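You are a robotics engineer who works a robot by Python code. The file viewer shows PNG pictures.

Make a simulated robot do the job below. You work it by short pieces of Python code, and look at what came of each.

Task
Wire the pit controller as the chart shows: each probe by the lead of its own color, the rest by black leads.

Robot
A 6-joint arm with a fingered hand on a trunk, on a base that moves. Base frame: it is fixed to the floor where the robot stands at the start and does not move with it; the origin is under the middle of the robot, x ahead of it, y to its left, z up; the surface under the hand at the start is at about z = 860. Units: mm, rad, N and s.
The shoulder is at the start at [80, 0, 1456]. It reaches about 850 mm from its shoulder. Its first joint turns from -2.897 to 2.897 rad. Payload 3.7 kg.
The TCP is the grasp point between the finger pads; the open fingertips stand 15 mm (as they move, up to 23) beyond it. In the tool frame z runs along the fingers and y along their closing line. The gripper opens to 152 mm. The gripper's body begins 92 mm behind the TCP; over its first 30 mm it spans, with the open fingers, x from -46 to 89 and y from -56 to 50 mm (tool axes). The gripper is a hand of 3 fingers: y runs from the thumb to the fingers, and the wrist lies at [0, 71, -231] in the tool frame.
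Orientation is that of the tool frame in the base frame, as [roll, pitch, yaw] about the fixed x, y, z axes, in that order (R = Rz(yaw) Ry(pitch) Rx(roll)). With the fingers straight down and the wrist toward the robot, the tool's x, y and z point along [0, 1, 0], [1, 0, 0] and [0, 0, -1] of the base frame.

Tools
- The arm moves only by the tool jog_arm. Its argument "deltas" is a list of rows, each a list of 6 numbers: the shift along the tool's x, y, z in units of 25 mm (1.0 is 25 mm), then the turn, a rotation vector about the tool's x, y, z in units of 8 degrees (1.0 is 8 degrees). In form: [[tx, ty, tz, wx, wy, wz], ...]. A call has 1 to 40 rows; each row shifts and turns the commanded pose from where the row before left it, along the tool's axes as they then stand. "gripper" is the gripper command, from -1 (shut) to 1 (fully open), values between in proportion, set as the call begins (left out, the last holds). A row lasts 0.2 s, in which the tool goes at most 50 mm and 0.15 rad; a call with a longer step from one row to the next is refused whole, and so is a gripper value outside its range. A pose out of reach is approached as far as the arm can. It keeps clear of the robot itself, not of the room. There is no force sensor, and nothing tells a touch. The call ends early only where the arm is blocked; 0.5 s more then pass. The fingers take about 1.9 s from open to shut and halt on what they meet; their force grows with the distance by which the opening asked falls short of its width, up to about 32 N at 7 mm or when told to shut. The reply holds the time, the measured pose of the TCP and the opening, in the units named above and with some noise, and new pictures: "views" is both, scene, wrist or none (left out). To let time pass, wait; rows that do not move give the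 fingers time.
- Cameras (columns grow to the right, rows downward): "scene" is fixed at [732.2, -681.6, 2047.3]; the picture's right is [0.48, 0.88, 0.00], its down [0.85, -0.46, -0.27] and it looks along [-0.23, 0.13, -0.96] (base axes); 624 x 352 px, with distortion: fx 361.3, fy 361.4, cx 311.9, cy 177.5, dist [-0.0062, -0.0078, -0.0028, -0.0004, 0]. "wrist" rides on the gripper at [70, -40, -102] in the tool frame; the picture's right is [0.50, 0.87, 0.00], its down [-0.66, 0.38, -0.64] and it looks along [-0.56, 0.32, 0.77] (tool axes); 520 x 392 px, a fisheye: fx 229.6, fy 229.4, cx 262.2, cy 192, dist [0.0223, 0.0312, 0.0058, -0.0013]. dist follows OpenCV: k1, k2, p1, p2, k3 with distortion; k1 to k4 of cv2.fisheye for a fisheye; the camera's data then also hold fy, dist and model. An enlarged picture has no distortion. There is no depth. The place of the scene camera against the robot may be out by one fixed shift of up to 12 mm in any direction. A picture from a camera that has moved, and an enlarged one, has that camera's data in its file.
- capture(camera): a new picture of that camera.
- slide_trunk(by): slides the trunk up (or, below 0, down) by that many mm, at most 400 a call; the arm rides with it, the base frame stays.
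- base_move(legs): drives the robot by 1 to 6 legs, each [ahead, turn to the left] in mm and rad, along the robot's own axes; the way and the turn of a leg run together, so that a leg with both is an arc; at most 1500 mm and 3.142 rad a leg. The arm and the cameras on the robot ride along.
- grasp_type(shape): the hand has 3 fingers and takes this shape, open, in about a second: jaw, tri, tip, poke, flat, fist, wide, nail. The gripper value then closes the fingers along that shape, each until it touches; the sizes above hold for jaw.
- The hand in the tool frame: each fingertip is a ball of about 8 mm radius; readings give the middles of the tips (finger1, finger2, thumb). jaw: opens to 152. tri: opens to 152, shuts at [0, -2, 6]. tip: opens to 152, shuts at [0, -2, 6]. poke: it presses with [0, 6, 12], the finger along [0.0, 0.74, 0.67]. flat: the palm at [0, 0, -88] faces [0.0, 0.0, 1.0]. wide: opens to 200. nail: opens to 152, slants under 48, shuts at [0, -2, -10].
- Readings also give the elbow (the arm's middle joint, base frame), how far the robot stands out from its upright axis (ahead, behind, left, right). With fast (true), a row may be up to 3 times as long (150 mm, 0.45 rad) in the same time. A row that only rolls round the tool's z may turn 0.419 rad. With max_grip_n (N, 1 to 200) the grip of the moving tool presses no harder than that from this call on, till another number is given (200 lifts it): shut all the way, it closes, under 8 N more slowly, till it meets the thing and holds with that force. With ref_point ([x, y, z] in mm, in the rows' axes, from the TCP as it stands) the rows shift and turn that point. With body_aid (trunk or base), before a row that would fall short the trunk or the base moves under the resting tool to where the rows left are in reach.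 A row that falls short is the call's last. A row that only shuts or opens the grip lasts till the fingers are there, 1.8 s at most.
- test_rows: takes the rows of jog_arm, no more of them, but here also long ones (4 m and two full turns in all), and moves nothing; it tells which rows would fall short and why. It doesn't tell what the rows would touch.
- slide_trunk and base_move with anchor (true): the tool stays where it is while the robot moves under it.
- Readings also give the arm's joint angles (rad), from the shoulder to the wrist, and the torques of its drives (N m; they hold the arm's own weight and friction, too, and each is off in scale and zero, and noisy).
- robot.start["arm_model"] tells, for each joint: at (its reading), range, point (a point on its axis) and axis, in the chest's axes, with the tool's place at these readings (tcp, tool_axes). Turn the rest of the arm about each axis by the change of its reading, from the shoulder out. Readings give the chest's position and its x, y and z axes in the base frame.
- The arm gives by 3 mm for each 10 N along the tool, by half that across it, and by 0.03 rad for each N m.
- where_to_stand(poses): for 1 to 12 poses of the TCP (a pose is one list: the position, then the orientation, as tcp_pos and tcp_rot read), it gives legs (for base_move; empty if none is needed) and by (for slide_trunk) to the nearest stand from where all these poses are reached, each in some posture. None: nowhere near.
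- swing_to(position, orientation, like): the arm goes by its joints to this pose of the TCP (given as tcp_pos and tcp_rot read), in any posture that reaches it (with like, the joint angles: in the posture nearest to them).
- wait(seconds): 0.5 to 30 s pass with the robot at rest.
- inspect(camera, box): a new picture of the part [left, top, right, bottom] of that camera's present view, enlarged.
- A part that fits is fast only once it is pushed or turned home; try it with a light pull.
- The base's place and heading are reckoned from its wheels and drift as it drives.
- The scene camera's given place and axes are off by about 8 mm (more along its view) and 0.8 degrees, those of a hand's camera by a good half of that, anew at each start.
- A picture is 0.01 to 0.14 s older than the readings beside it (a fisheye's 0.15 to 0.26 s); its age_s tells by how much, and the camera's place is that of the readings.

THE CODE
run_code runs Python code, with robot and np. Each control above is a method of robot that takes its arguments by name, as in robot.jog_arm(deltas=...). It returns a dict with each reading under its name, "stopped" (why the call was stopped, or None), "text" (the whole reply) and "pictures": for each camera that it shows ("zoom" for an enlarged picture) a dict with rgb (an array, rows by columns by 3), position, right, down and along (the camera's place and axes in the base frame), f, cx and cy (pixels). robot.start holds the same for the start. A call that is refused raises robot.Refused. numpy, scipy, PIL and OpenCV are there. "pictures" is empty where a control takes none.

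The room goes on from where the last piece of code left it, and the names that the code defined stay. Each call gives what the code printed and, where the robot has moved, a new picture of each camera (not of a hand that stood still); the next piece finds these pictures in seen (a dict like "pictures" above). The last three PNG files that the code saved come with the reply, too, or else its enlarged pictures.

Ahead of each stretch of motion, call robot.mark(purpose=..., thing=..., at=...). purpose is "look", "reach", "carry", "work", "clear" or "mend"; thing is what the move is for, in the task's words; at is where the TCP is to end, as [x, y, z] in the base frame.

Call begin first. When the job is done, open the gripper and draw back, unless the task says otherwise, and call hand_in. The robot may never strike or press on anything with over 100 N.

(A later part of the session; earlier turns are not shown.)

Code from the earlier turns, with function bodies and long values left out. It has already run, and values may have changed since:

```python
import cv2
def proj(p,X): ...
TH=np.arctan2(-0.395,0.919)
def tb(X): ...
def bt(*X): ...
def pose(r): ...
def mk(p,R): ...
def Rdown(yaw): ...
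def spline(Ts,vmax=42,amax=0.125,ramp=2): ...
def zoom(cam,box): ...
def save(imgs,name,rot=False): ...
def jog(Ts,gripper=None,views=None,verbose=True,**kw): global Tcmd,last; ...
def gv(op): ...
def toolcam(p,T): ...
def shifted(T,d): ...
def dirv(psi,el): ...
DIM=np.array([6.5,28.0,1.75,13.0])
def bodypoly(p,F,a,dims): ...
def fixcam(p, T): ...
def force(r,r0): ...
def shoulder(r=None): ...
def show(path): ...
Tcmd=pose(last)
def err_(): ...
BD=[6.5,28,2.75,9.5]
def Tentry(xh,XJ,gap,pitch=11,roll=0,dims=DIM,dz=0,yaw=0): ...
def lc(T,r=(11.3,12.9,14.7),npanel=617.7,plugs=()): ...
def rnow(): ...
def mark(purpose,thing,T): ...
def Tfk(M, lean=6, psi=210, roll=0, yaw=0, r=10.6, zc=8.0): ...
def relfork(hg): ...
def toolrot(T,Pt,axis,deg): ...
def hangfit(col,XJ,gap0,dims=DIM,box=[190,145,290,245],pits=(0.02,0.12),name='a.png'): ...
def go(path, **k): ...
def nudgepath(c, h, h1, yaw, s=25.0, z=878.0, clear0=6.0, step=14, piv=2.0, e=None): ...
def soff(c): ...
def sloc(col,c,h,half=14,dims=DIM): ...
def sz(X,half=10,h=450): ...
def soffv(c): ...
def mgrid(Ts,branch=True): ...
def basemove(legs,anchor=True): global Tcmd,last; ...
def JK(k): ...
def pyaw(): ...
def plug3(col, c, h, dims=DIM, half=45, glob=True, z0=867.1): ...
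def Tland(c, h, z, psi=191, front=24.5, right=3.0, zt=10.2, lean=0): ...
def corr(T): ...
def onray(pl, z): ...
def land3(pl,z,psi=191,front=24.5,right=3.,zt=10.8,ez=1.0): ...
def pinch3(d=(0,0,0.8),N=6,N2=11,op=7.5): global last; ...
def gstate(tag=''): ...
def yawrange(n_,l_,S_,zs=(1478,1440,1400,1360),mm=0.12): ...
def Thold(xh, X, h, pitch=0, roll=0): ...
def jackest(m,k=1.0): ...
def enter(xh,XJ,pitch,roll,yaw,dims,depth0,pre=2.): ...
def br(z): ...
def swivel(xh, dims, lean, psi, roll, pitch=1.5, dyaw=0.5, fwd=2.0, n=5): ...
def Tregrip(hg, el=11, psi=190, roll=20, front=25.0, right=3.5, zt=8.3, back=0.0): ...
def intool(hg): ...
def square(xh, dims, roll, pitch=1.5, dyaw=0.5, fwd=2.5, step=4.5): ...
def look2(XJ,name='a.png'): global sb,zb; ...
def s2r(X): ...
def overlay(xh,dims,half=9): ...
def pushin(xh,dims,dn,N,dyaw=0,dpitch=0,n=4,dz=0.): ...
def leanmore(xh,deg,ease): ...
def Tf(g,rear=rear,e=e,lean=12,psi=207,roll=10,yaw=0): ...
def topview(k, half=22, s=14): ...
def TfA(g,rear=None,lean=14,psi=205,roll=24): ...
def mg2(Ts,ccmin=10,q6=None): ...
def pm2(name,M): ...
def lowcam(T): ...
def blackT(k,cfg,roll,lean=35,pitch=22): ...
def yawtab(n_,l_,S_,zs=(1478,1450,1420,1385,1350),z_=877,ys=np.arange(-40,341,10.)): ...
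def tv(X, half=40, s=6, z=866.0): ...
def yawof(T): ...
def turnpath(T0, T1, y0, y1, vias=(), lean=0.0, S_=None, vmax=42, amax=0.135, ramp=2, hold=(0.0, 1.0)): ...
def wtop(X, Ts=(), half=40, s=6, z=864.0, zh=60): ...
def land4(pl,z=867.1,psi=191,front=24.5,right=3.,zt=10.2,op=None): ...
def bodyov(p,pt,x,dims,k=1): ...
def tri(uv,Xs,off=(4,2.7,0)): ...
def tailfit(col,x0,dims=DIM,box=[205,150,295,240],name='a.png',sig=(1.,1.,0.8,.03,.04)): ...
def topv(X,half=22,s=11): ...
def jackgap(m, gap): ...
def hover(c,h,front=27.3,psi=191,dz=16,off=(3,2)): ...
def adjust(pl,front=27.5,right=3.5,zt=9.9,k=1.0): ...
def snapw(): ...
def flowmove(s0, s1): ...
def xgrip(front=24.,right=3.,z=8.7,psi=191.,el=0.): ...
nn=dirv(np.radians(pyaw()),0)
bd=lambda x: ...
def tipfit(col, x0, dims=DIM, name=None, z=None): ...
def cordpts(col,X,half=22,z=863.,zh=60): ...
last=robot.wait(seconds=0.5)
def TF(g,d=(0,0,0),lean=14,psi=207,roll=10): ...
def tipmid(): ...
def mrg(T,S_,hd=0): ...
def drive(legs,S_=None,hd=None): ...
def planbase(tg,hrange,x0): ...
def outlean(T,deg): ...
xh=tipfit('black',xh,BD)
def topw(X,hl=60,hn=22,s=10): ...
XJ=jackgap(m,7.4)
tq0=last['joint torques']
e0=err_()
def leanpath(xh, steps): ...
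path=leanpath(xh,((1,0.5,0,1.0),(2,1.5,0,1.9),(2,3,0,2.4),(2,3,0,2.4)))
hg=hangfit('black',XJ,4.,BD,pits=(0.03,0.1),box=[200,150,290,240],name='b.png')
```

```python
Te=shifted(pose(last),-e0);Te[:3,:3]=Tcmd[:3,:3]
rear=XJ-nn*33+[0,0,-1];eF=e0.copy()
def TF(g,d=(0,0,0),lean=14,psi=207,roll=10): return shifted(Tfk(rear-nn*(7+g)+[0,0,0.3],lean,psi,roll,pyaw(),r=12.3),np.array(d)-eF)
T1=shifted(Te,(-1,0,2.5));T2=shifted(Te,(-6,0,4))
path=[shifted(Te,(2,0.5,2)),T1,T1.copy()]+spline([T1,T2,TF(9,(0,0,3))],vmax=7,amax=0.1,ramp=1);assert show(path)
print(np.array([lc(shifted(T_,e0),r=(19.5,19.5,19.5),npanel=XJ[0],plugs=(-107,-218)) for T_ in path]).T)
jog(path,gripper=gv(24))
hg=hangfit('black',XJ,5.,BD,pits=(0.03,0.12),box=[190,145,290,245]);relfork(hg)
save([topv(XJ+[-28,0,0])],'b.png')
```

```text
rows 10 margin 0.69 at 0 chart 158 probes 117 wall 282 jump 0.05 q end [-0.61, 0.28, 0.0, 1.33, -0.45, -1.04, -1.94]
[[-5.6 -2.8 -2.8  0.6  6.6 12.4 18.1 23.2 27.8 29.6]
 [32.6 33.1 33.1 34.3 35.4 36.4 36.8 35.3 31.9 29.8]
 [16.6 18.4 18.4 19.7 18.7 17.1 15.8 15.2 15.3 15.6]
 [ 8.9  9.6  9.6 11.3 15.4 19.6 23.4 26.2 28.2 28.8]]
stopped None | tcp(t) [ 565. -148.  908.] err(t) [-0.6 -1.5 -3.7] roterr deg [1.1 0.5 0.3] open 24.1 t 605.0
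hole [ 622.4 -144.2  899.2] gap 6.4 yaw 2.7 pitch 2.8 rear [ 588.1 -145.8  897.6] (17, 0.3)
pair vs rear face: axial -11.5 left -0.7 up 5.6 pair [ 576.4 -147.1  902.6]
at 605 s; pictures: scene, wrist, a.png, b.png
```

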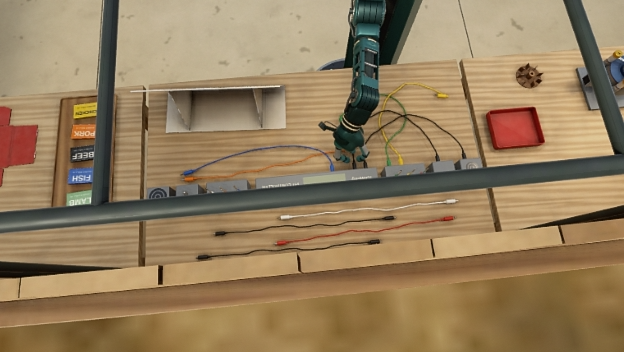

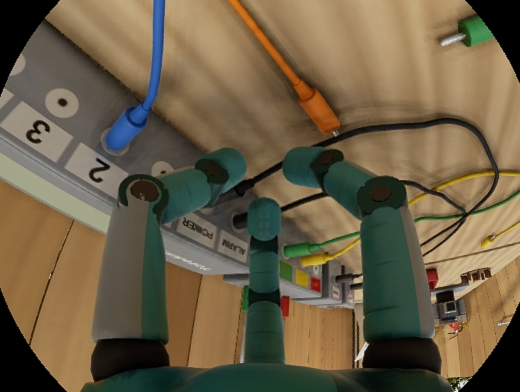

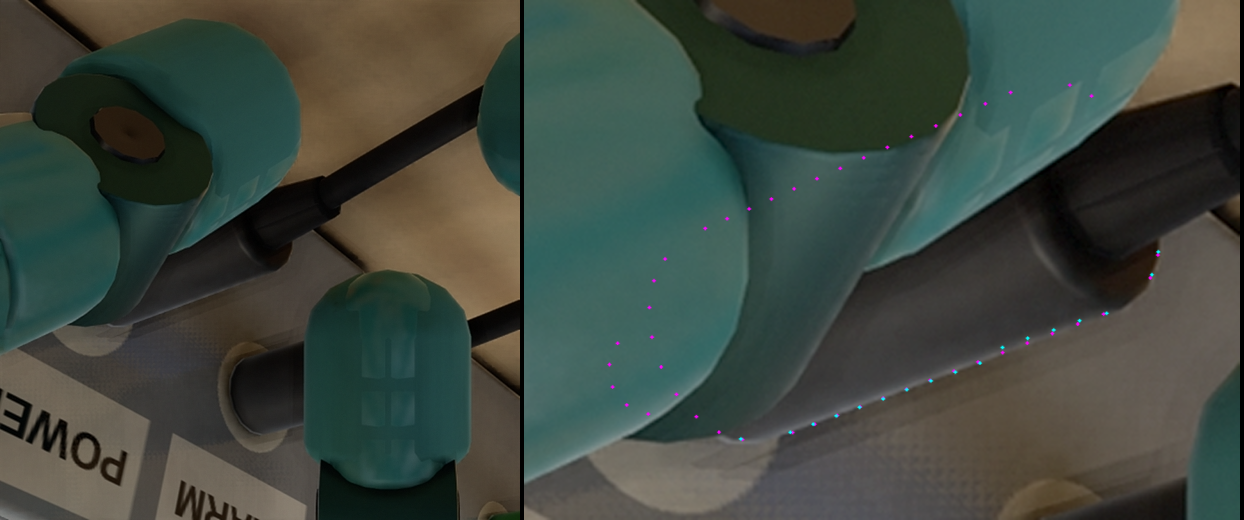

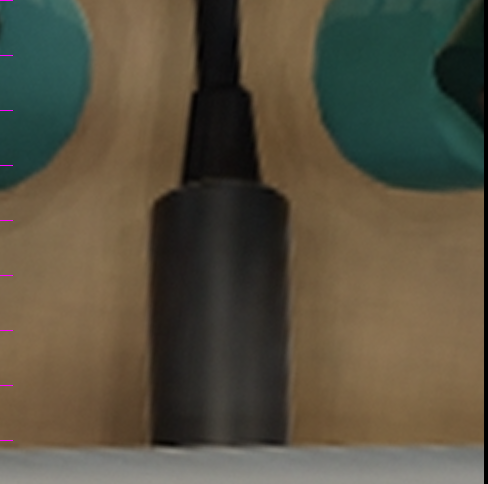

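```python
def fd(g,d): return np.array(d)+[0,np.interp(-g,[7,17],[0,0.9]),np.interp(-g,[3,7,11,13.5,17,23],[0,0.4,1.2,2.2,3.0,3.8])]
def forkpush(d,gs=(1,-3,-7,-11,-14,-17,-17),X=None):
    global tq0,e0
    jog([TF(7,d),TF(5.5,d),TF(5,d)],gripper=gv(9),max_grip_n=20,verbose=False)
    tq0=last['joint torques'];e0=err_();t0=tipmid()
    path=[TF(g,fd(g,d)) for g in gs];assert show(path)
    jog(path,gripper=gv(9),verbose=False)
    print('F',force(last,tq0),'err',err_()-e0,'tips',t0,tipmid(),last['fingertips']);return topv((XJ if X is None else X)+[-28,0,0])
eF=err_();d=np.array([0,2.4,-3.5])
mark('work','black lead plug in the controller POWER jack',TF(-4,d))
save([forkpush(d,(1,-3,-7,-11,-14,-17,-19,-19))],'a.png')
```

```text
rows 8 margin 0.78 at 6 chart 175 probes 102 wall 282 jump 0.02 q end [-0.63, 0.38, 0.0, 1.17, -0.48, -0.99, -1.89]
F [23.9  2.7 -2.9] err [-14.6  -1.   -0.7] tips [ 572.8 -145.2  899.2] [ 583.3 -143.4  900. ] [[10.0, 5.5, 6.6], [-7.7, 4.4, 4.6], [-0.5, -8.9, 4.1]]
at 608 s; pictures: scene, wrist, a.png
```

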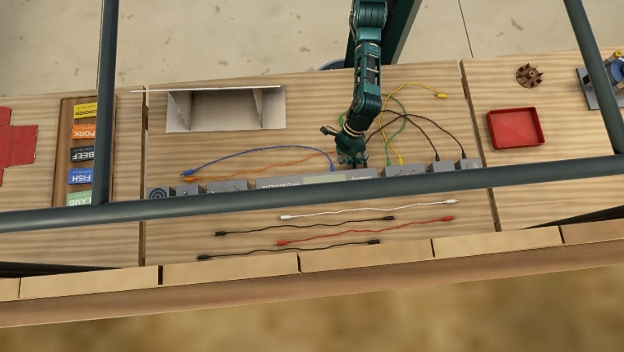

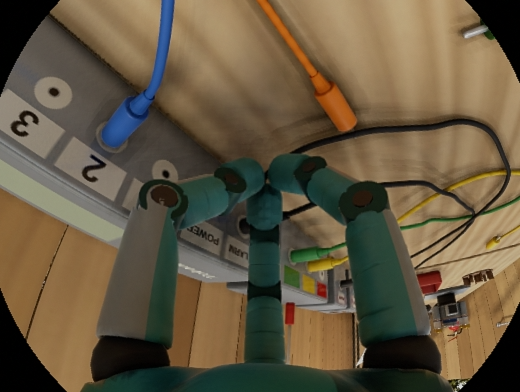

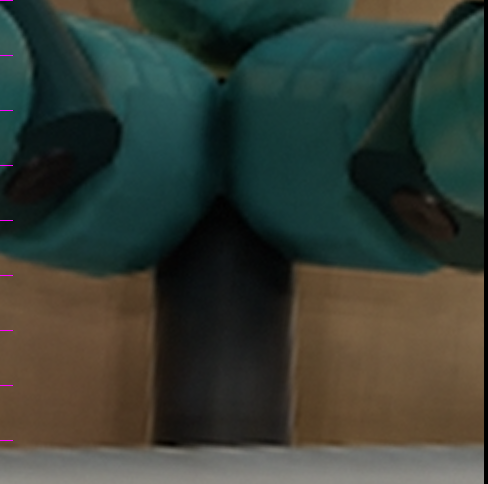

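```python
d=d+[0,-1.4,0]
jog([TF(g,fd(g,d)) for g in(-20,-22,-23.5,-23.5)],gripper=gv(9),verbose=False)
print('F',force(last,tq0),'err',err_()-e0,'tips',tipmid(),last['fingertips'])
save([topv(XJ+[-28,0,0])],'a.png')
```

```text
F [31.3 -0.7 -5. ] err [-19.3  -0.3  -2.2] tips [ 582.3 -144.2  899. ] [[11.7, 5.5, 6.1], [-6.3, 4.8, 4.2], [-0.5, -8.9, 4.1]]
at 609 s; pictures: scene, wrist, a.png
```

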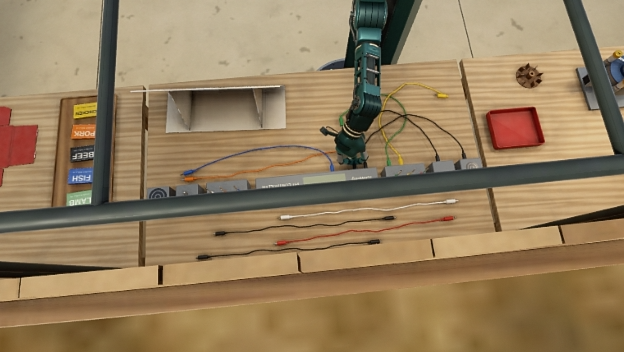

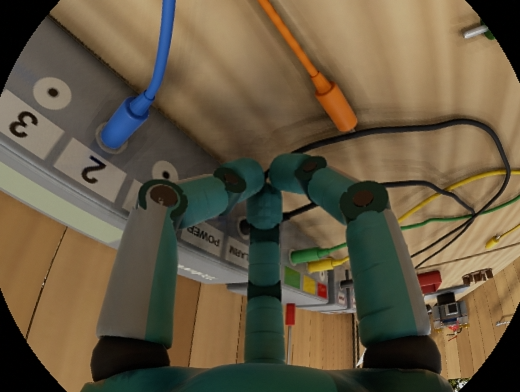

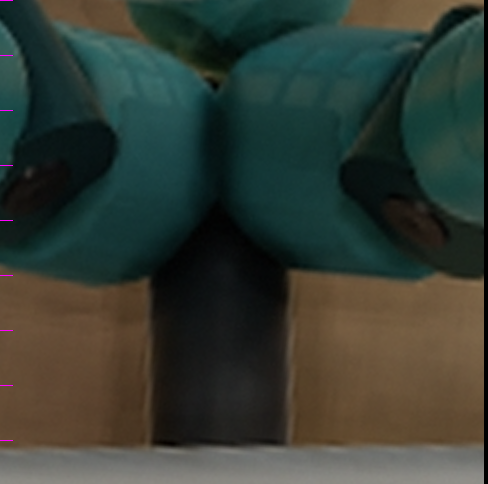

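```python
def forkoff(d,gs=(-15,-8,-3),op=29,up=22,Tb=None):
    Tb=shifted(TF(14,d),(0,0,up)) if Tb is None else Tb
    jog([TF(g,fd(g,d)) for g in gs],gripper=gv(9),verbose=False)
    path=[TF(-1.5,d+[0,0,.5]),TF(1,d+[0,0,1]),TF(5,d+[0,0,2.5]),TF(10,d+[0,0,10]),Tb];assert show(path)
    jog(path,gripper=gv(op))
mark('clear','black lead plug in the controller POWER jack',shifted(TF(14,d),(0,0,22)))
forkoff(d)
save([topv(XJ+[-28,0,0]),wtop((440,-150),[],90,2.7,z=866,zh=170)],'a.png')
save([tv((440,-120),130,3)],'b.png')
```

```text
rows 5 margin 0.86 at 0 chart 159 probes 114 wall 300 jump 0.07 q end [-0.61, 0.26, 0.0, 1.41, -0.43, -1.1, -1.98]
stopped None | tcp(t) [ 561.6 -146.3  924.5] err(t) [ 0.3 -1.7 -2.9] roterr deg [1.2 0.5 0.2] open 28.8 t 611.2
at 611 s; pictures: scene, wrist, a.png, b.png
```

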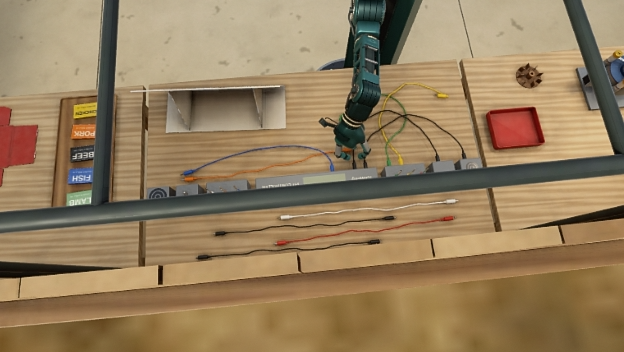

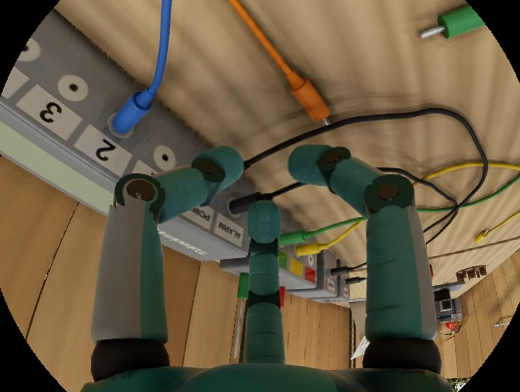

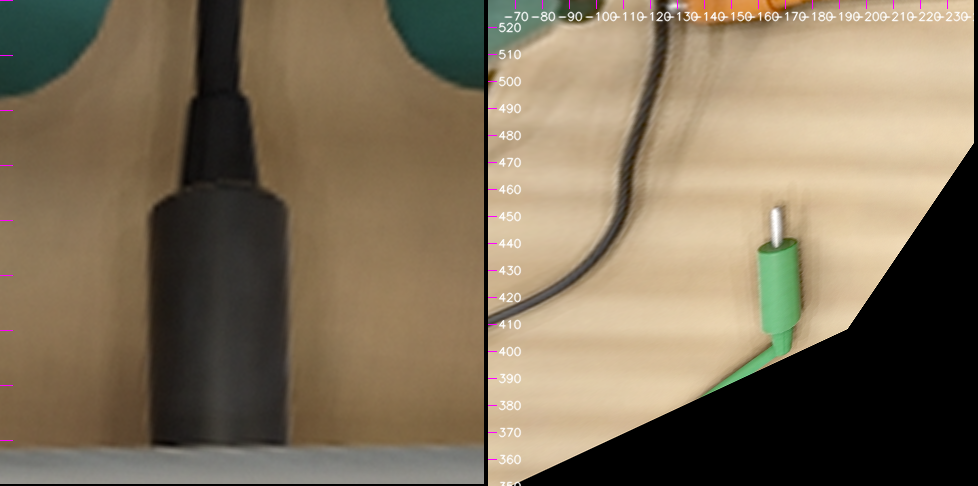

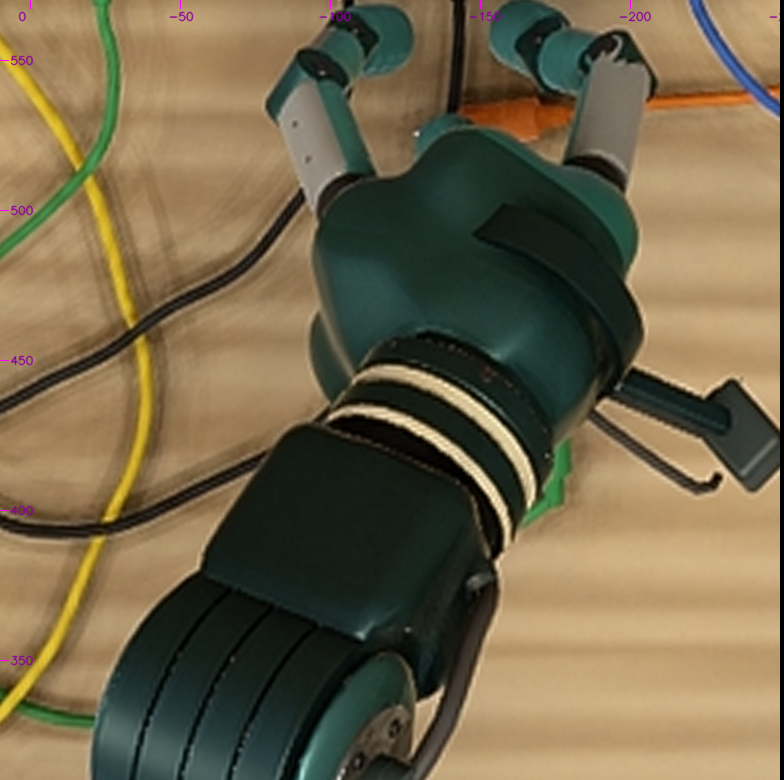

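```python
d=np.array([0,1.6,-3.5]);mark('mend','black lead plug in the controller POWER jack',TF(-4,d))
path=spline([Tcmd,TF(10,d+[0,0,7]),TF(7,d)],vmax=10,ramp=1);jog(path,gripper=gv(20),verbose=False)
jog([TF(6,d),TF(5,d),TF(4.5,d)],gripper=gv(9),max_grip_n=20,verbose=False)
tq0=last['joint torques'];e0=err_();print(tipmid())
jog([TF(g,fd(g,d)) for g in(1,-3,-8,-13,-17)]+[TF(-19,fd(-19,d)+[0,0,2.2])]*2,gripper=gv(9),verbose=False)
print('F',force(last,tq0),'err',err_()-e0,'tips',tipmid(),last['fingertips']);i1=topv(XJ+[-28,0,0])
save([i1],'a.png')
```

```text
[ 573.5 -145.6  899. ]
F [21.7  1.3  2.7] err [-14.3  -1.6  -2.3] tips [ 582.4 -145.9  900.4] [[9.3, 6.0, 5.9], [-4.9, 4.0, 4.2], [-0.1, -10.3, 5.7]]
at 615 s; pictures: scene, wrist, a.png
```

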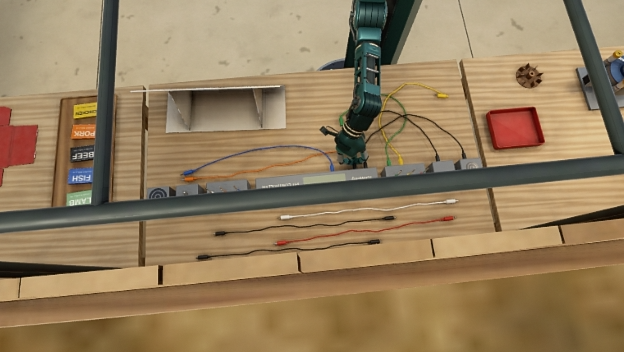

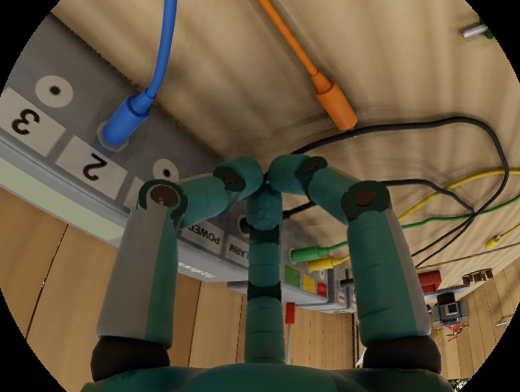

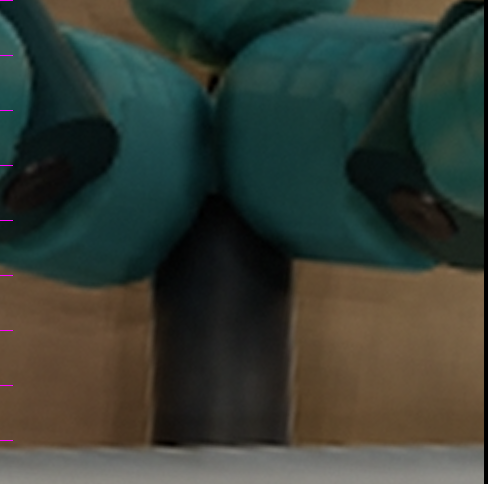

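```python
ims=[]
for g,y_,z_ in((-22,-1.0,1.2),(-23,-2.6,0.6),(-23,-1.5,-1.6),(-23,1.0,-1.6),(-23,1.0,1.0)):
    jog([TF(g,fd(g,d)+[0,y_,z_])],gripper=gv(9),verbose=False);tm=tipmid()
    print(g,y_,z_,'F',force(last,tq0),'err',err_()-e0,'tips',tm,last['fingertips']);ims.append(topv(XJ+[-28,0,0])[:,60:400])
    if tm[0]>585.3: break
save(ims,'a.png')
```

```text
-22 -1.0 1.2 F [27.5 -1.  -2.3] err [-17.   -0.9  -2. ] tips [ 582.7 -146.1  900.1] [[9.3, 6.0, 5.9], [-4.9, 4.0, 4.2], [-0.1, -10.3, 5.7]]
-23 -2.6 0.6 F [29.2 -2.2 -1.2] err [-18.    1.   -2.6] tips [ 582.7 -145.8  899. ] [[9.3, 6.0, 5.9], [-4.9, 4.0, 4.2], [-0.1, -10.3, 5.7]]
-23 -1.5 -1.6 F [31.  -2.  -5.4] err [-17.6   0.4  -1.9] tips [ 583.1 -145.2  897.5] [[9.3, 6.0, 5.9], [-4.9, 4.0, 4.2], [-0.1, -10.3, 5.7]]
-23 1.0 -1.6 F [28.3  1.4 -3.1] err [-17.6  -1.5  -2. ] tips [ 583.1 -144.7  897.4] [[9.3, 6.0, 5.9], [-4.9, 4.0, 4.2], [-0.1, -10.3, 5.7]]
-23 1.0 1.0 F [29.1  1.8 -0.9] err [-18.6  -2.3  -4.3] tips [ 582.1 -145.5  897.7] [[9.3, 6.0, 5.9], [-4.9, 4.0, 4.2], [-0.1, -10.3, 5.7]]
at 618 s; pictures: scene, wrist, a.png
```

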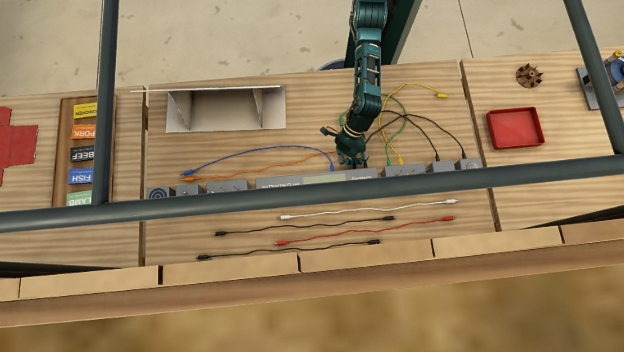

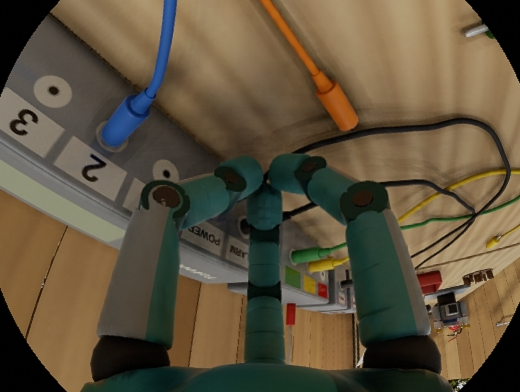

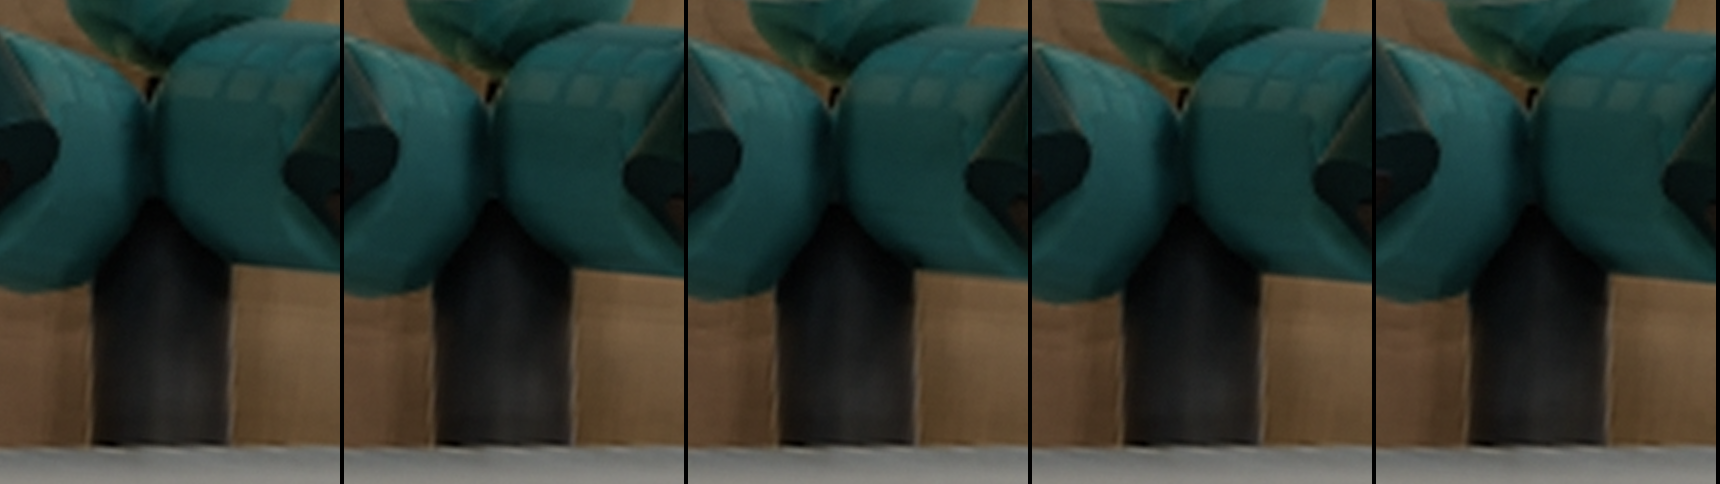

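```python
ims=[];d=np.array([0,0.2,-3.3])
jog([TF(g,fd(g,d)+[0,y_,0]) for g,y_ in((-15,0),(-9,-0.8),(-9,-0.8))],gripper=gv(9),verbose=False)
print('F',force(last,tq0),'tips',tipmid());ims.append(topv(XJ+[-28,0,0])[:,60:400])
for gs,z_ in(((-14,-19,-24,-26),0.6),((-29,),1.4),((-31.5,),2.2)):
    jog([TF(g,fd(g,d)+[0,0,z_*g/gs[-1]]) for g in gs],gripper=gv(9),verbose=False);tm=tipmid()
    print(gs,'F',force(last,tq0),'err',err_()-e0,'tips',tm,last['fingertips']);ims.append(topv(XJ+[-28,0,0])[:,60:400])
    if tm[0]>585.3: break
save(ims,'a.png')
```

```text
F [ 9.2 -1.3 -0.4] tips [ 582.3 -145.6  899.2]
(-14, -19, -24, -26) F [32.3 -1.4 -2.4] err [-20.1   0.4  -3.7] tips [ 583.8 -145.   898.1] [[9.3, 6.0, 5.9], [-5.3, 3.9, 4.3], [-0.1, -10.3, 5.7]]
(-29,) F [36.8 -2.1 -3.3] err [-23.    0.4  -4.5] tips [ 583.9 -144.9  898. ] [[11.0, 6.1, 6.9], [-5.3, 3.9, 4.3], [-0.1, -10.3, 5.7]]
(-31.5,) F [39.5 -2.5 -2.3] err [-25.2   0.4  -5. ] tips [ 584.1 -144.9  898.3] [[11.0, 6.1, 6.9], [-5.3, 3.9, 4.3], [-0.1, -10.3, 5.7]]
at 621 s; pictures: scene, wrist, a.png
```

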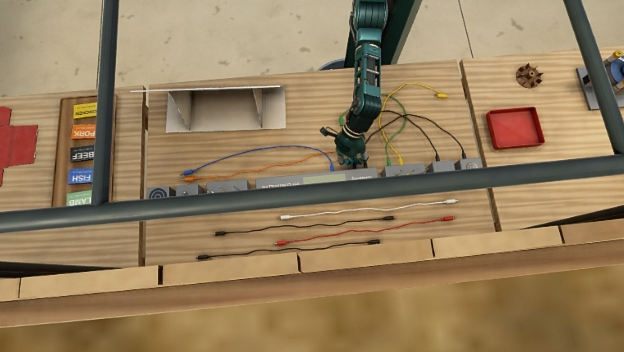

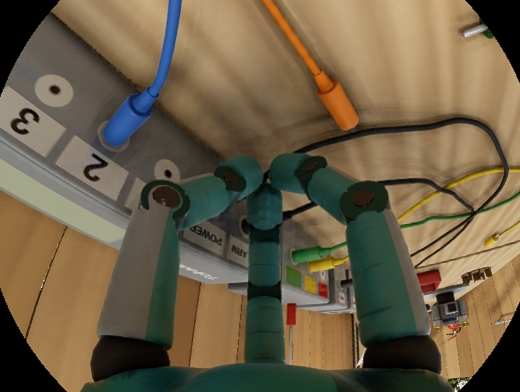

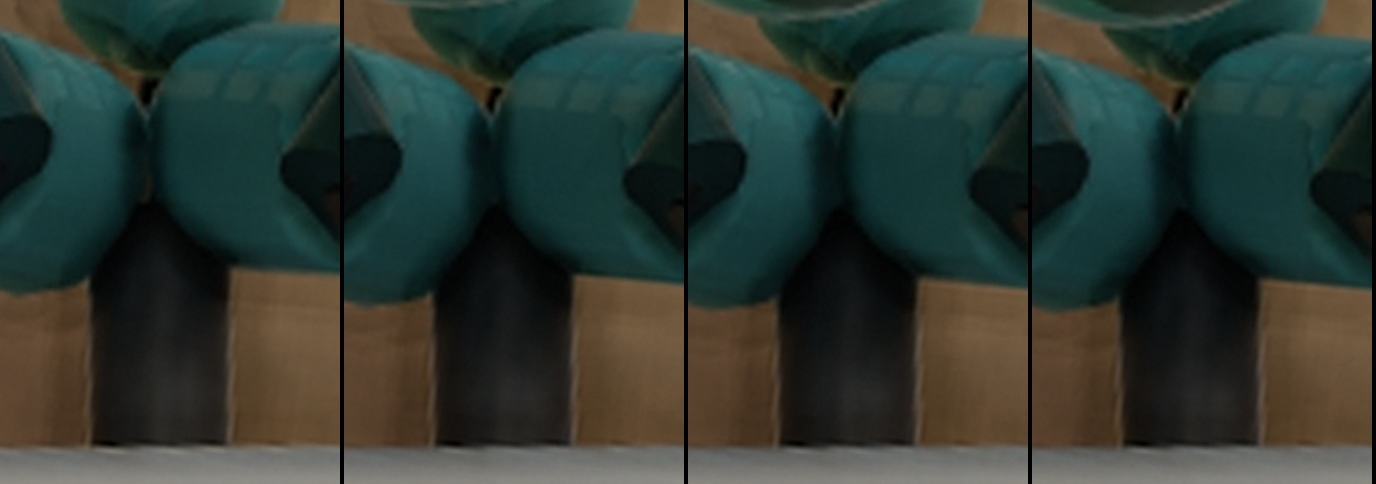

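```python
jog([TF(g,fd(g,d)) for g in(-24,-16,-9,-4,-2)],gripper=gv(9),verbose=False)
jog([TF(0,d+[0,0.5,0.5]),TF(2,d+[0,1,0.5])],gripper=gv(22),verbose=False)
print('F',force(last,tq0),'err',err_()-e0,tipmid())
save([topv(XJ+[-28,0,0]),br(zoom('wrist',[190,150,290,250]))[:484]],'a.png')
```

```text
F [-5.2  0.7  4.6] err [ 1.7 -0.6  0.7] [ 583.4 -145.6  898.8]
at 627 s; pictures: scene, wrist, a.png
```

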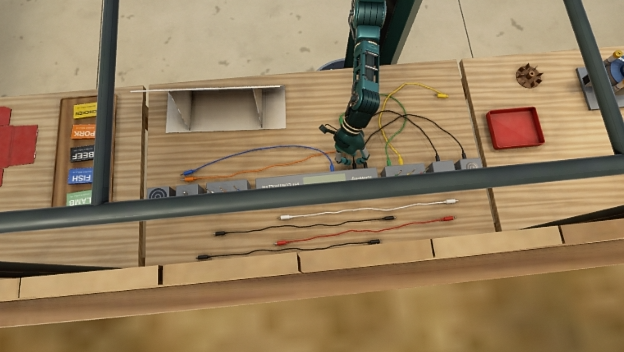

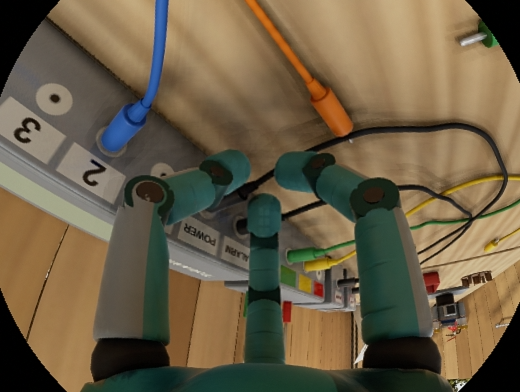

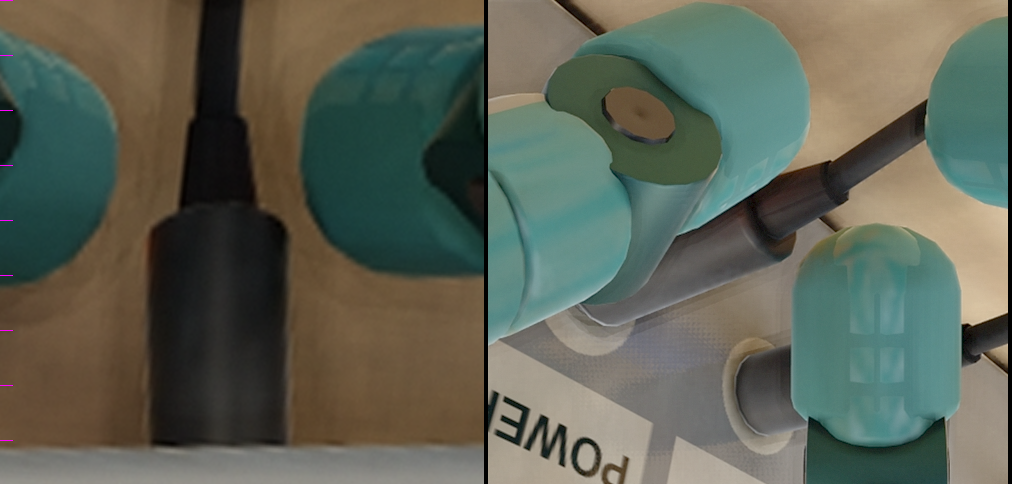

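```python
d=np.array([0,0.7,-3.0]);LOG=[]
def logit(): LOG.append((Tcmd.copy(),last))
jog([TF(2.5,d),TF(2.5,d)],gripper=gv(9),max_grip_n=20,verbose=False);jog([TF(0.5,d)],verbose=False)
tq0=last['joint torques'];e0=err_();print(tipmid());logit();ims=[]
for gs in(((-4,0.3),(-9,1.6),(-14,3.4),(-19,5.2)),((-23,6.8),),((-26,8.2),),((-27,10),)):
    jog([TF(g,d+[0,0,z_]) for g,z_ in gs],gripper=gv(9),verbose=False);tm=tipmid();logit()
    print(gs[-1],'F',force(last,tq0),'err',err_()-e0,'tips',tm,last['fingertips']);ims.append(topv(XJ+[-28,0,0])[:,60:400])
    if tm[0]>585.6: break
save(ims,'a.png')
```

```text
[ 580.7 -145.4  899.8]
(-19, 5.2) F [14.3  1.7  1.7] err [-9.1 -1.1 -3.9] tips [ 591.  -144.   901.4] [[12.4, 7.2, 6.8], [-13.1, 5.9, 6.6], [0.0, -9.6, 4.8]]
at 630 s; pictures: scene, wrist, a.png
```

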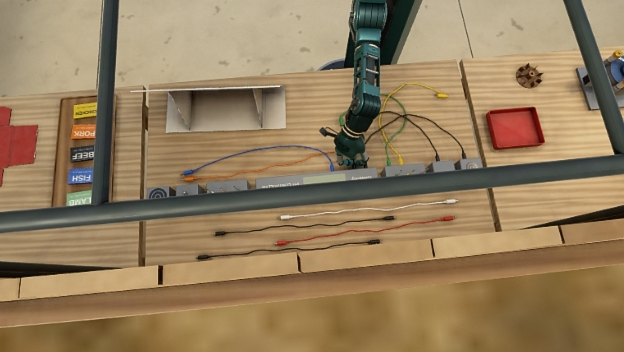

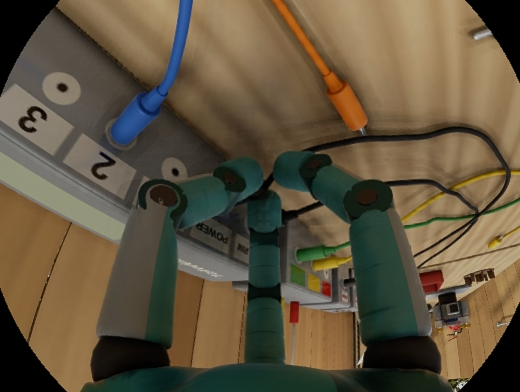

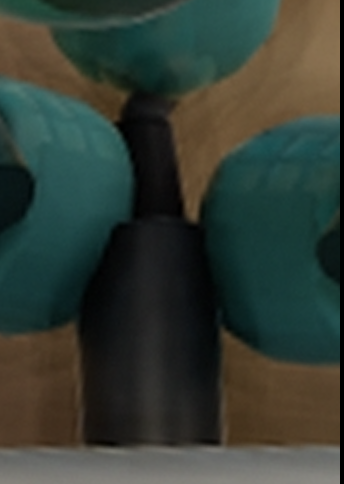

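```python
jog([TF(-13,d+[0,0,3.4]),TF(-8,d+[0,0,2])],gripper=gv(9),verbose=False)
jog([TF(-7,d+[0,0,2]),TF(-5,d+[0,0,1.5]),TF(0,d+[0,0.5,1]),TF(5,d+[0,1,1])],gripper=gv(24),verbose=False)
im=topw(np.array([597.,-165,901.8]),hl=75,s=10)
save([br(im)],'a.png');save([br(zoom('wrist',[190,170,270,250]))],'b.png')
```

```text
at 632 s; pictures: scene, wrist, a.png, b.png
```

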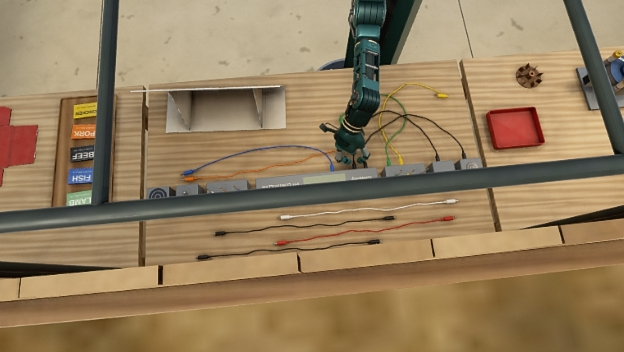

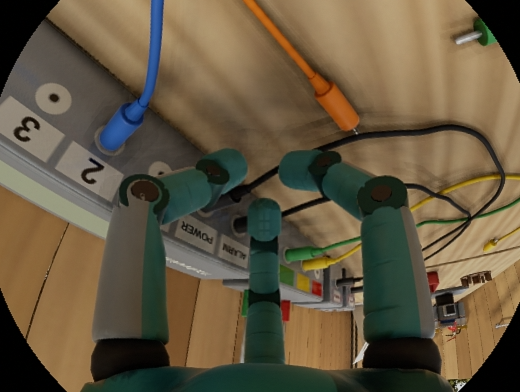

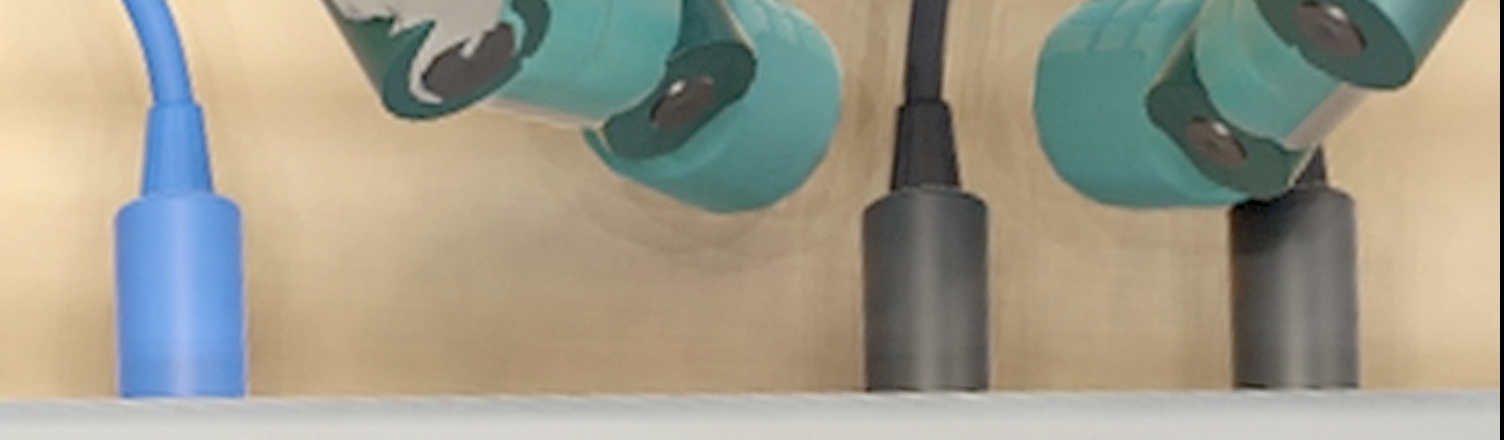

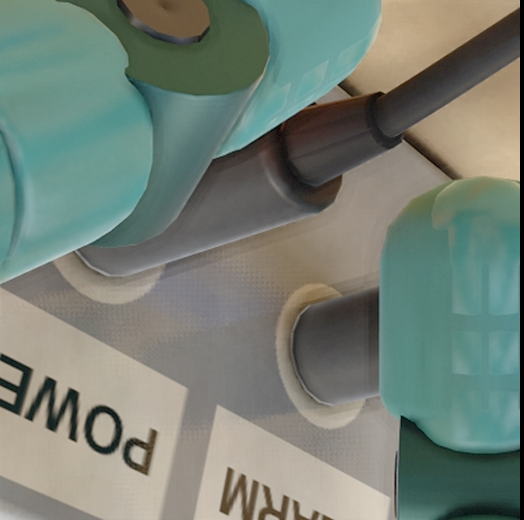

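```python
def fd(g,d): return np.array(d)+[0,0,np.interp(-g,[0,4,9,14,19,23,26],[0,0.3,1.6,3.4,5.2,6.8,8.2])]
Th=shifted(mk(bt(380,-141,893),Rdown(TH+np.radians(194))),(0.5,1,4))
mark('reach','green lead cord',shifted(Th,(0,0,-20)))
T1=TF(10,d+[0,1,10]);T2=shifted(TF(30,d),(0,0,24))
path=[T1]+spline([T1,T2,Th],vmax=32,ramp=2);assert show(path)
jog(path[:3],verbose=False);jog(path[3:],gripper=gv(12))
P,hc=cordpts('green',(381,-141),half=20)
save([wtop((400,-155),[(mk(bt(np.r_[P,876]),Tcmd[:3,:3]),8.2)],45,6,z=863,zh=80)],'a.png')
```

```text
rows 10 margin 0.50 at 9 chart 128 probes 121 wall 311 jump 0.10 q end [-0.75, -0.08, -0.0, 1.75, -0.68, -1.51, -1.81]
stopped None | tcp(t) [ 379.6 -142.   895.6] err(t) [-0.9 -2.  -1.4] roterr deg [ 1.1  0.3 -0.1] open 12.1 t 634.9
cord at [ 379.9 -141.9] dir 127 2237
at 635 s; pictures: scene, wrist, a.png
```

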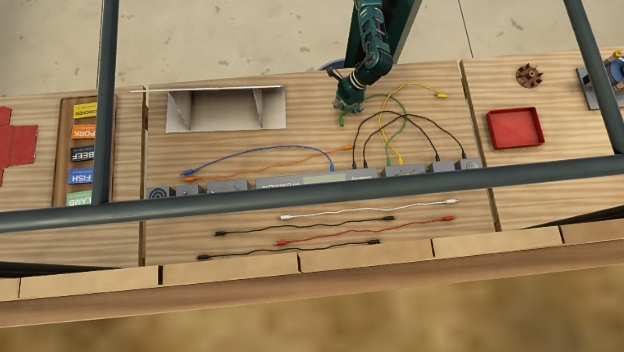

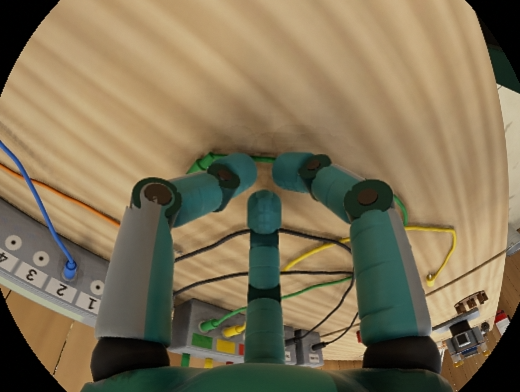

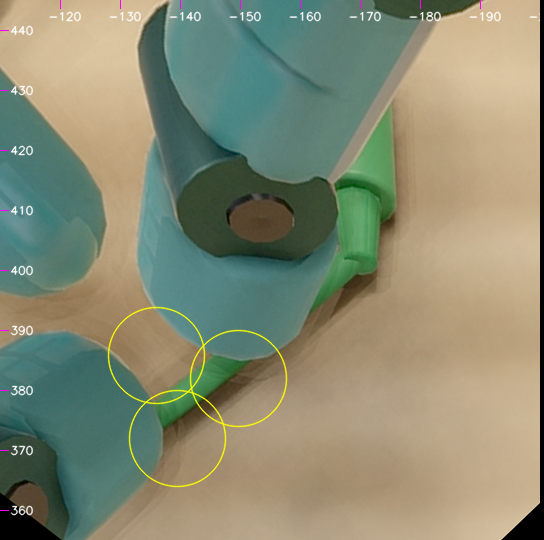

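```python
Hn=np.array([400.,-169.]);e=err_();tq0=last['joint torques']
def Tdr(ang,r,z,yaw): return shifted(mk(bt(np.r_[Hn+r*dirv(np.radians(ang),0)[:2],z]),Rdown(TH+np.radians(yaw))),-e)
mark('work','green lead cord',Tdr(200,39,876,215))
path=[Tdr(124,35,887,194),Tdr(124,35,880,194),Tdr(124,35,876.4,194)];assert show(path)
jog(path,gripper=-1,max_grip_n=10);print(force(last,tq0))
path=[Tdr(a_,r_,876.4,y_) for a_,r_,y_ in((130,35.3,196),(145,36,200),(165,37,206),(185,38,212),(198,39,216),(203,39.5,217))];assert show(path)
jog(path,gripper=-1);print(force(last,tq0))
save([tv((400,-160),60,4.5),wtop((400,-165),[],50,5.4,z=863,zh=90)],'a.png')
```

```text
rows 3 margin 0.52 at 0 chart 143 probes 247 wall 472 jump 0.03 q end [-0.75, -0.07, -0.0, 1.68, -0.68, -1.45, -1.76]
stopped None | tcp(t) [ 381.5 -139.7  878.3] err(t) [ 0.2 -1.8  0.5] roterr deg [ 1.1  0.3 -0.1] open 0.2 t 636.0
[ 0.2  0.5 -3.9]
rows 6 margin 0.58 at 0 chart 80 probes 251 wall 475 jump 0.16 q end [-0.52, -0.18, -0.0, 1.78, -0.49, -1.09, -2.31]
stopped None | tcp(t) [ 363.8 -183.1  874.9] err(t) [-0.7 -0.7 -2.9] roterr deg [ 1.3  0.3 -0. ] open 0.2 t 637.7
[ 1.2 -2.  -4.8]
at 638 s; pictures: scene, wrist, a.png
```

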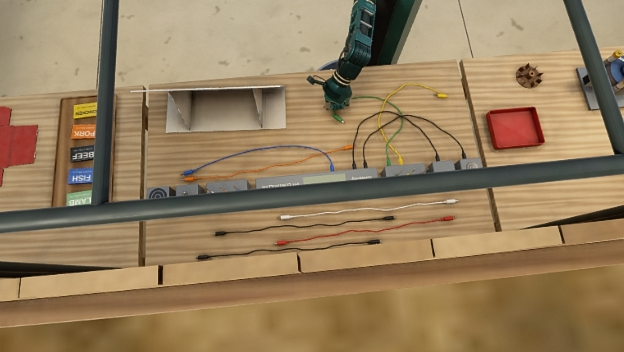

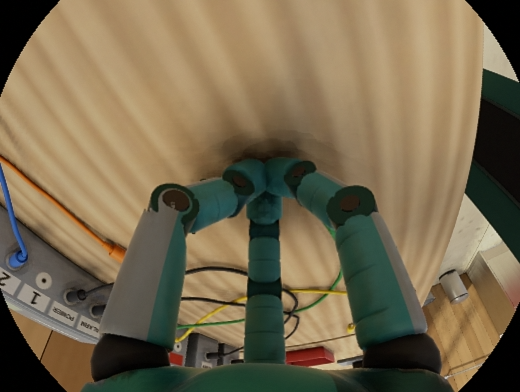

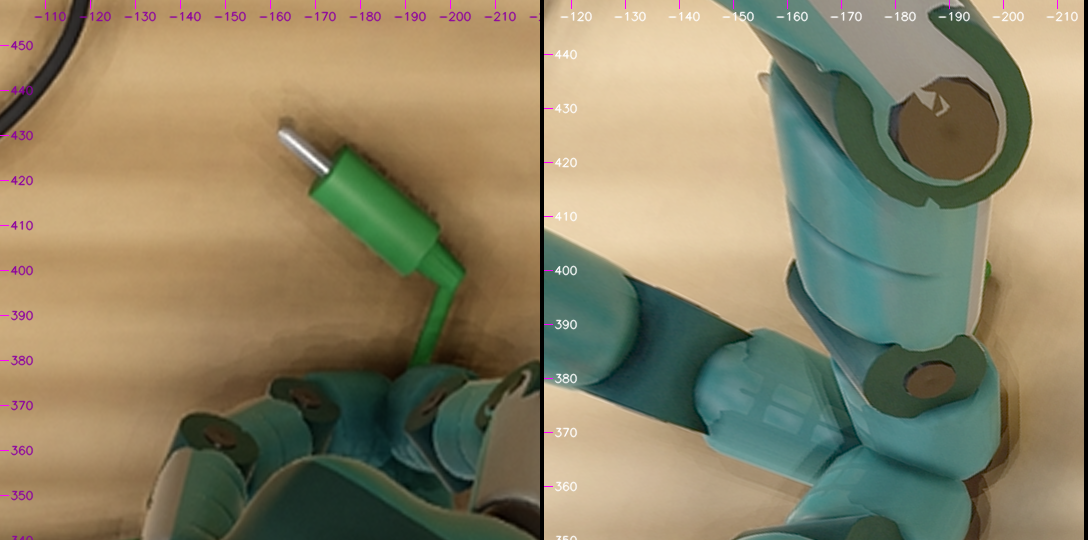

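```python
yawtab(385,-160,shoulder()[0],zs=(1478,),ys=np.arange(100,260,10.))
T0=Tcmd.copy();dd=dirv(np.radians(112),0)
path=[shifted(T0,dd*s_+[0,0,0.8]) for s_ in(5,15,27,38,44)];assert show(path)
jog(path,gripper=-1);print(force(last,tq0))
save([tv((385,-160),60,4.5)],'a.png')
```

```text
yaw   100 120 140 160 180 200 220 240
1478  . . . . 0 1 2 3 4 5 6 7 7 5 2 .
rows 5 margin 0.70 at 0 chart 84 probes 279 wall 490 jump 0.05 q end [-0.68, -0.24, -0.0, 1.84, -0.57, -1.17, -2.15]
stopped None | tcp(t) [ 348.  -143.3  876.7] err(t) [-0.  -1.7 -1.9] roterr deg [ 1.1  0.3 -0.3] open 0.2 t 639.0
[ 0.4 -0.1 -2.4]
at 639 s; pictures: scene, wrist, a.png
```

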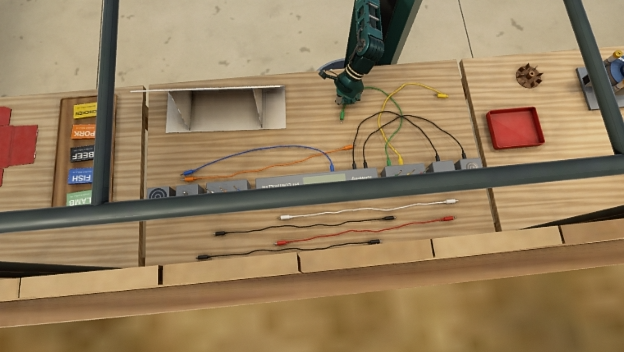

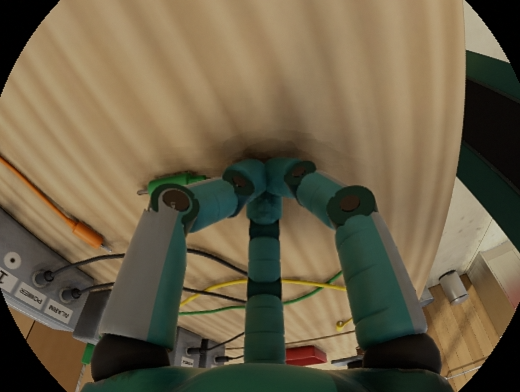

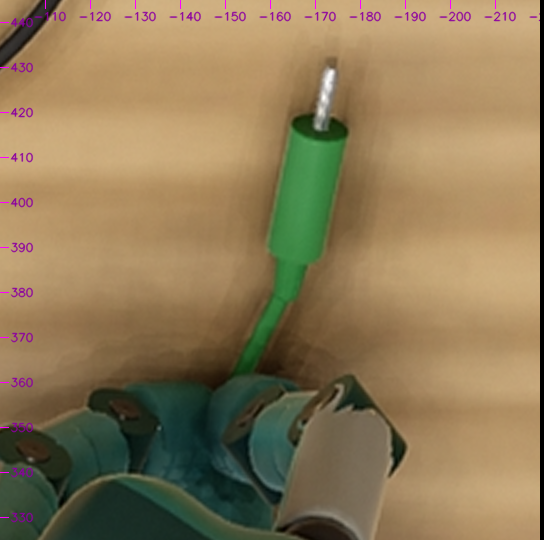

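```python
T0=Tcmd.copy();dd=dirv(np.radians(100),0)
path=[shifted(T0,dd*s_+[0,0,z_]) for s_,z_ in((4,-0.3),(10,-0.3),(15,-0.3),(16,4),(16,12))];assert show(path)
jog(path,gripper=-1)
save([tv((385,-150),60,4.5)],'a.png')
c,h,im=sloc('green',(399,-164),-32);save([im],'b.png')
```

```text
rows 5 margin 0.67 at 4 chart 125 probes 277 wall 506 jump 0.03 q end [-0.76, -0.26, -0.0, 1.89, -0.59, -1.25, -2.11]
stopped None | tcp(t) [ 344.5 -128.2  889.7] err(t) [-0.7 -2.3 -0.9] roterr deg [ 1.2  0.2 -0.3] open 0.2 t 640.4
green scene centre [ 391.9 -173.6] heading 17.4 (39, 0.47) (region [ 391.4 -173.6] 12.2 )
at 640 s; pictures: scene, wrist, a.png, b.png
```

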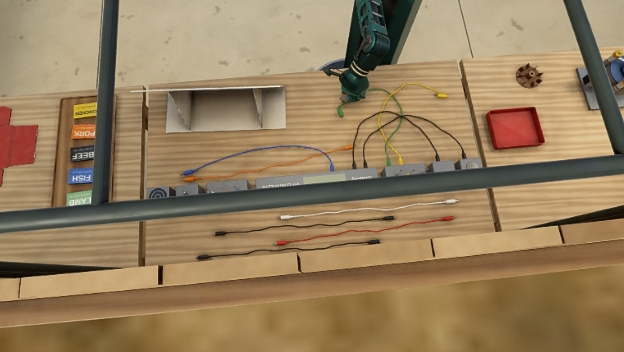

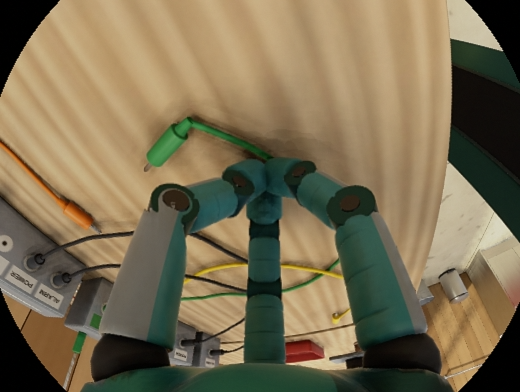

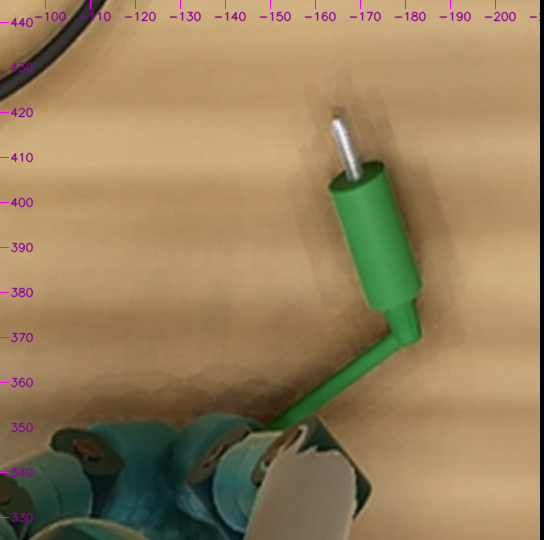

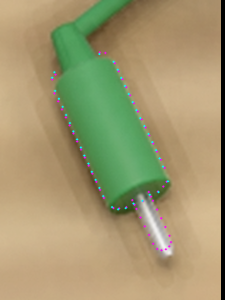

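```python
p=zoom('wrist',[150,110,330,290]);T=pose(last);pt=toolcam(fixcam(p,T),T)
im=br(p).copy()
for ps,rt,col in((229,-5,(255,0,255)),(190,5,(255,255,0)),(110,-5,(0,255,255))):
    y=xgrip(27,rt,10.8,ps,2);a=dirv(*y[3:5])
    for P_ in bodypoly(pt,y[:3],a,DIM): cv2.polylines(im,[np.round(np.array(P_)).astype(np.int32).reshape(-1,1,2)],True,col,1)
    e1=np.cross(a,[0,0,1.]);e2=np.cross(a,e1)
    for gp in(8,20):
        for u,v in proj(pt,y[:3]+a*(13+gp)+8*(np.outer(np.cos(np.arange(0,6.28,.2)),e1)+np.outer(np.sin(np.arange(0,6.28,.2)),e2))): cv2.circle(im,(int(u),int(v)),1,col,-1)
save([im],'a.png')
S_,hd=shoulder();c=np.array([392.,-171.]);h=17.4
for ps in(229,226,222,109,169): print(ps,[round(float(mrg(shifted(Tland(c,h,867.1,ps,26,-3,8),(0,0,dz)),(*S_[:2],zz),hd)),2) for zz in(1478,1440) for dz in(0,20)])
for ro in(-15,-10,0,10): print(ro,mrg(Tentry(xgrip(27,-5,10.8,230,2),JK('j1')+[2,3,0],0,4,ro,DIM),S_,hd))
```

```text
229 [-0.01, -0.02, -0.03, -0.03]
226 [0.07, 0.06, 0.05, 0.04]
222 [0.18, 0.17, 0.15, 0.13]
109 [-0.0, -0.07, -0.13, -0.19]
169 [0.56, 0.5, 0.45, 0.39]
-15 0.7173219375507216
-10 0.746064459116734
0 0.5952556715790474
10 0.4582265379564632
at 640 s; pictures: a.png
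```

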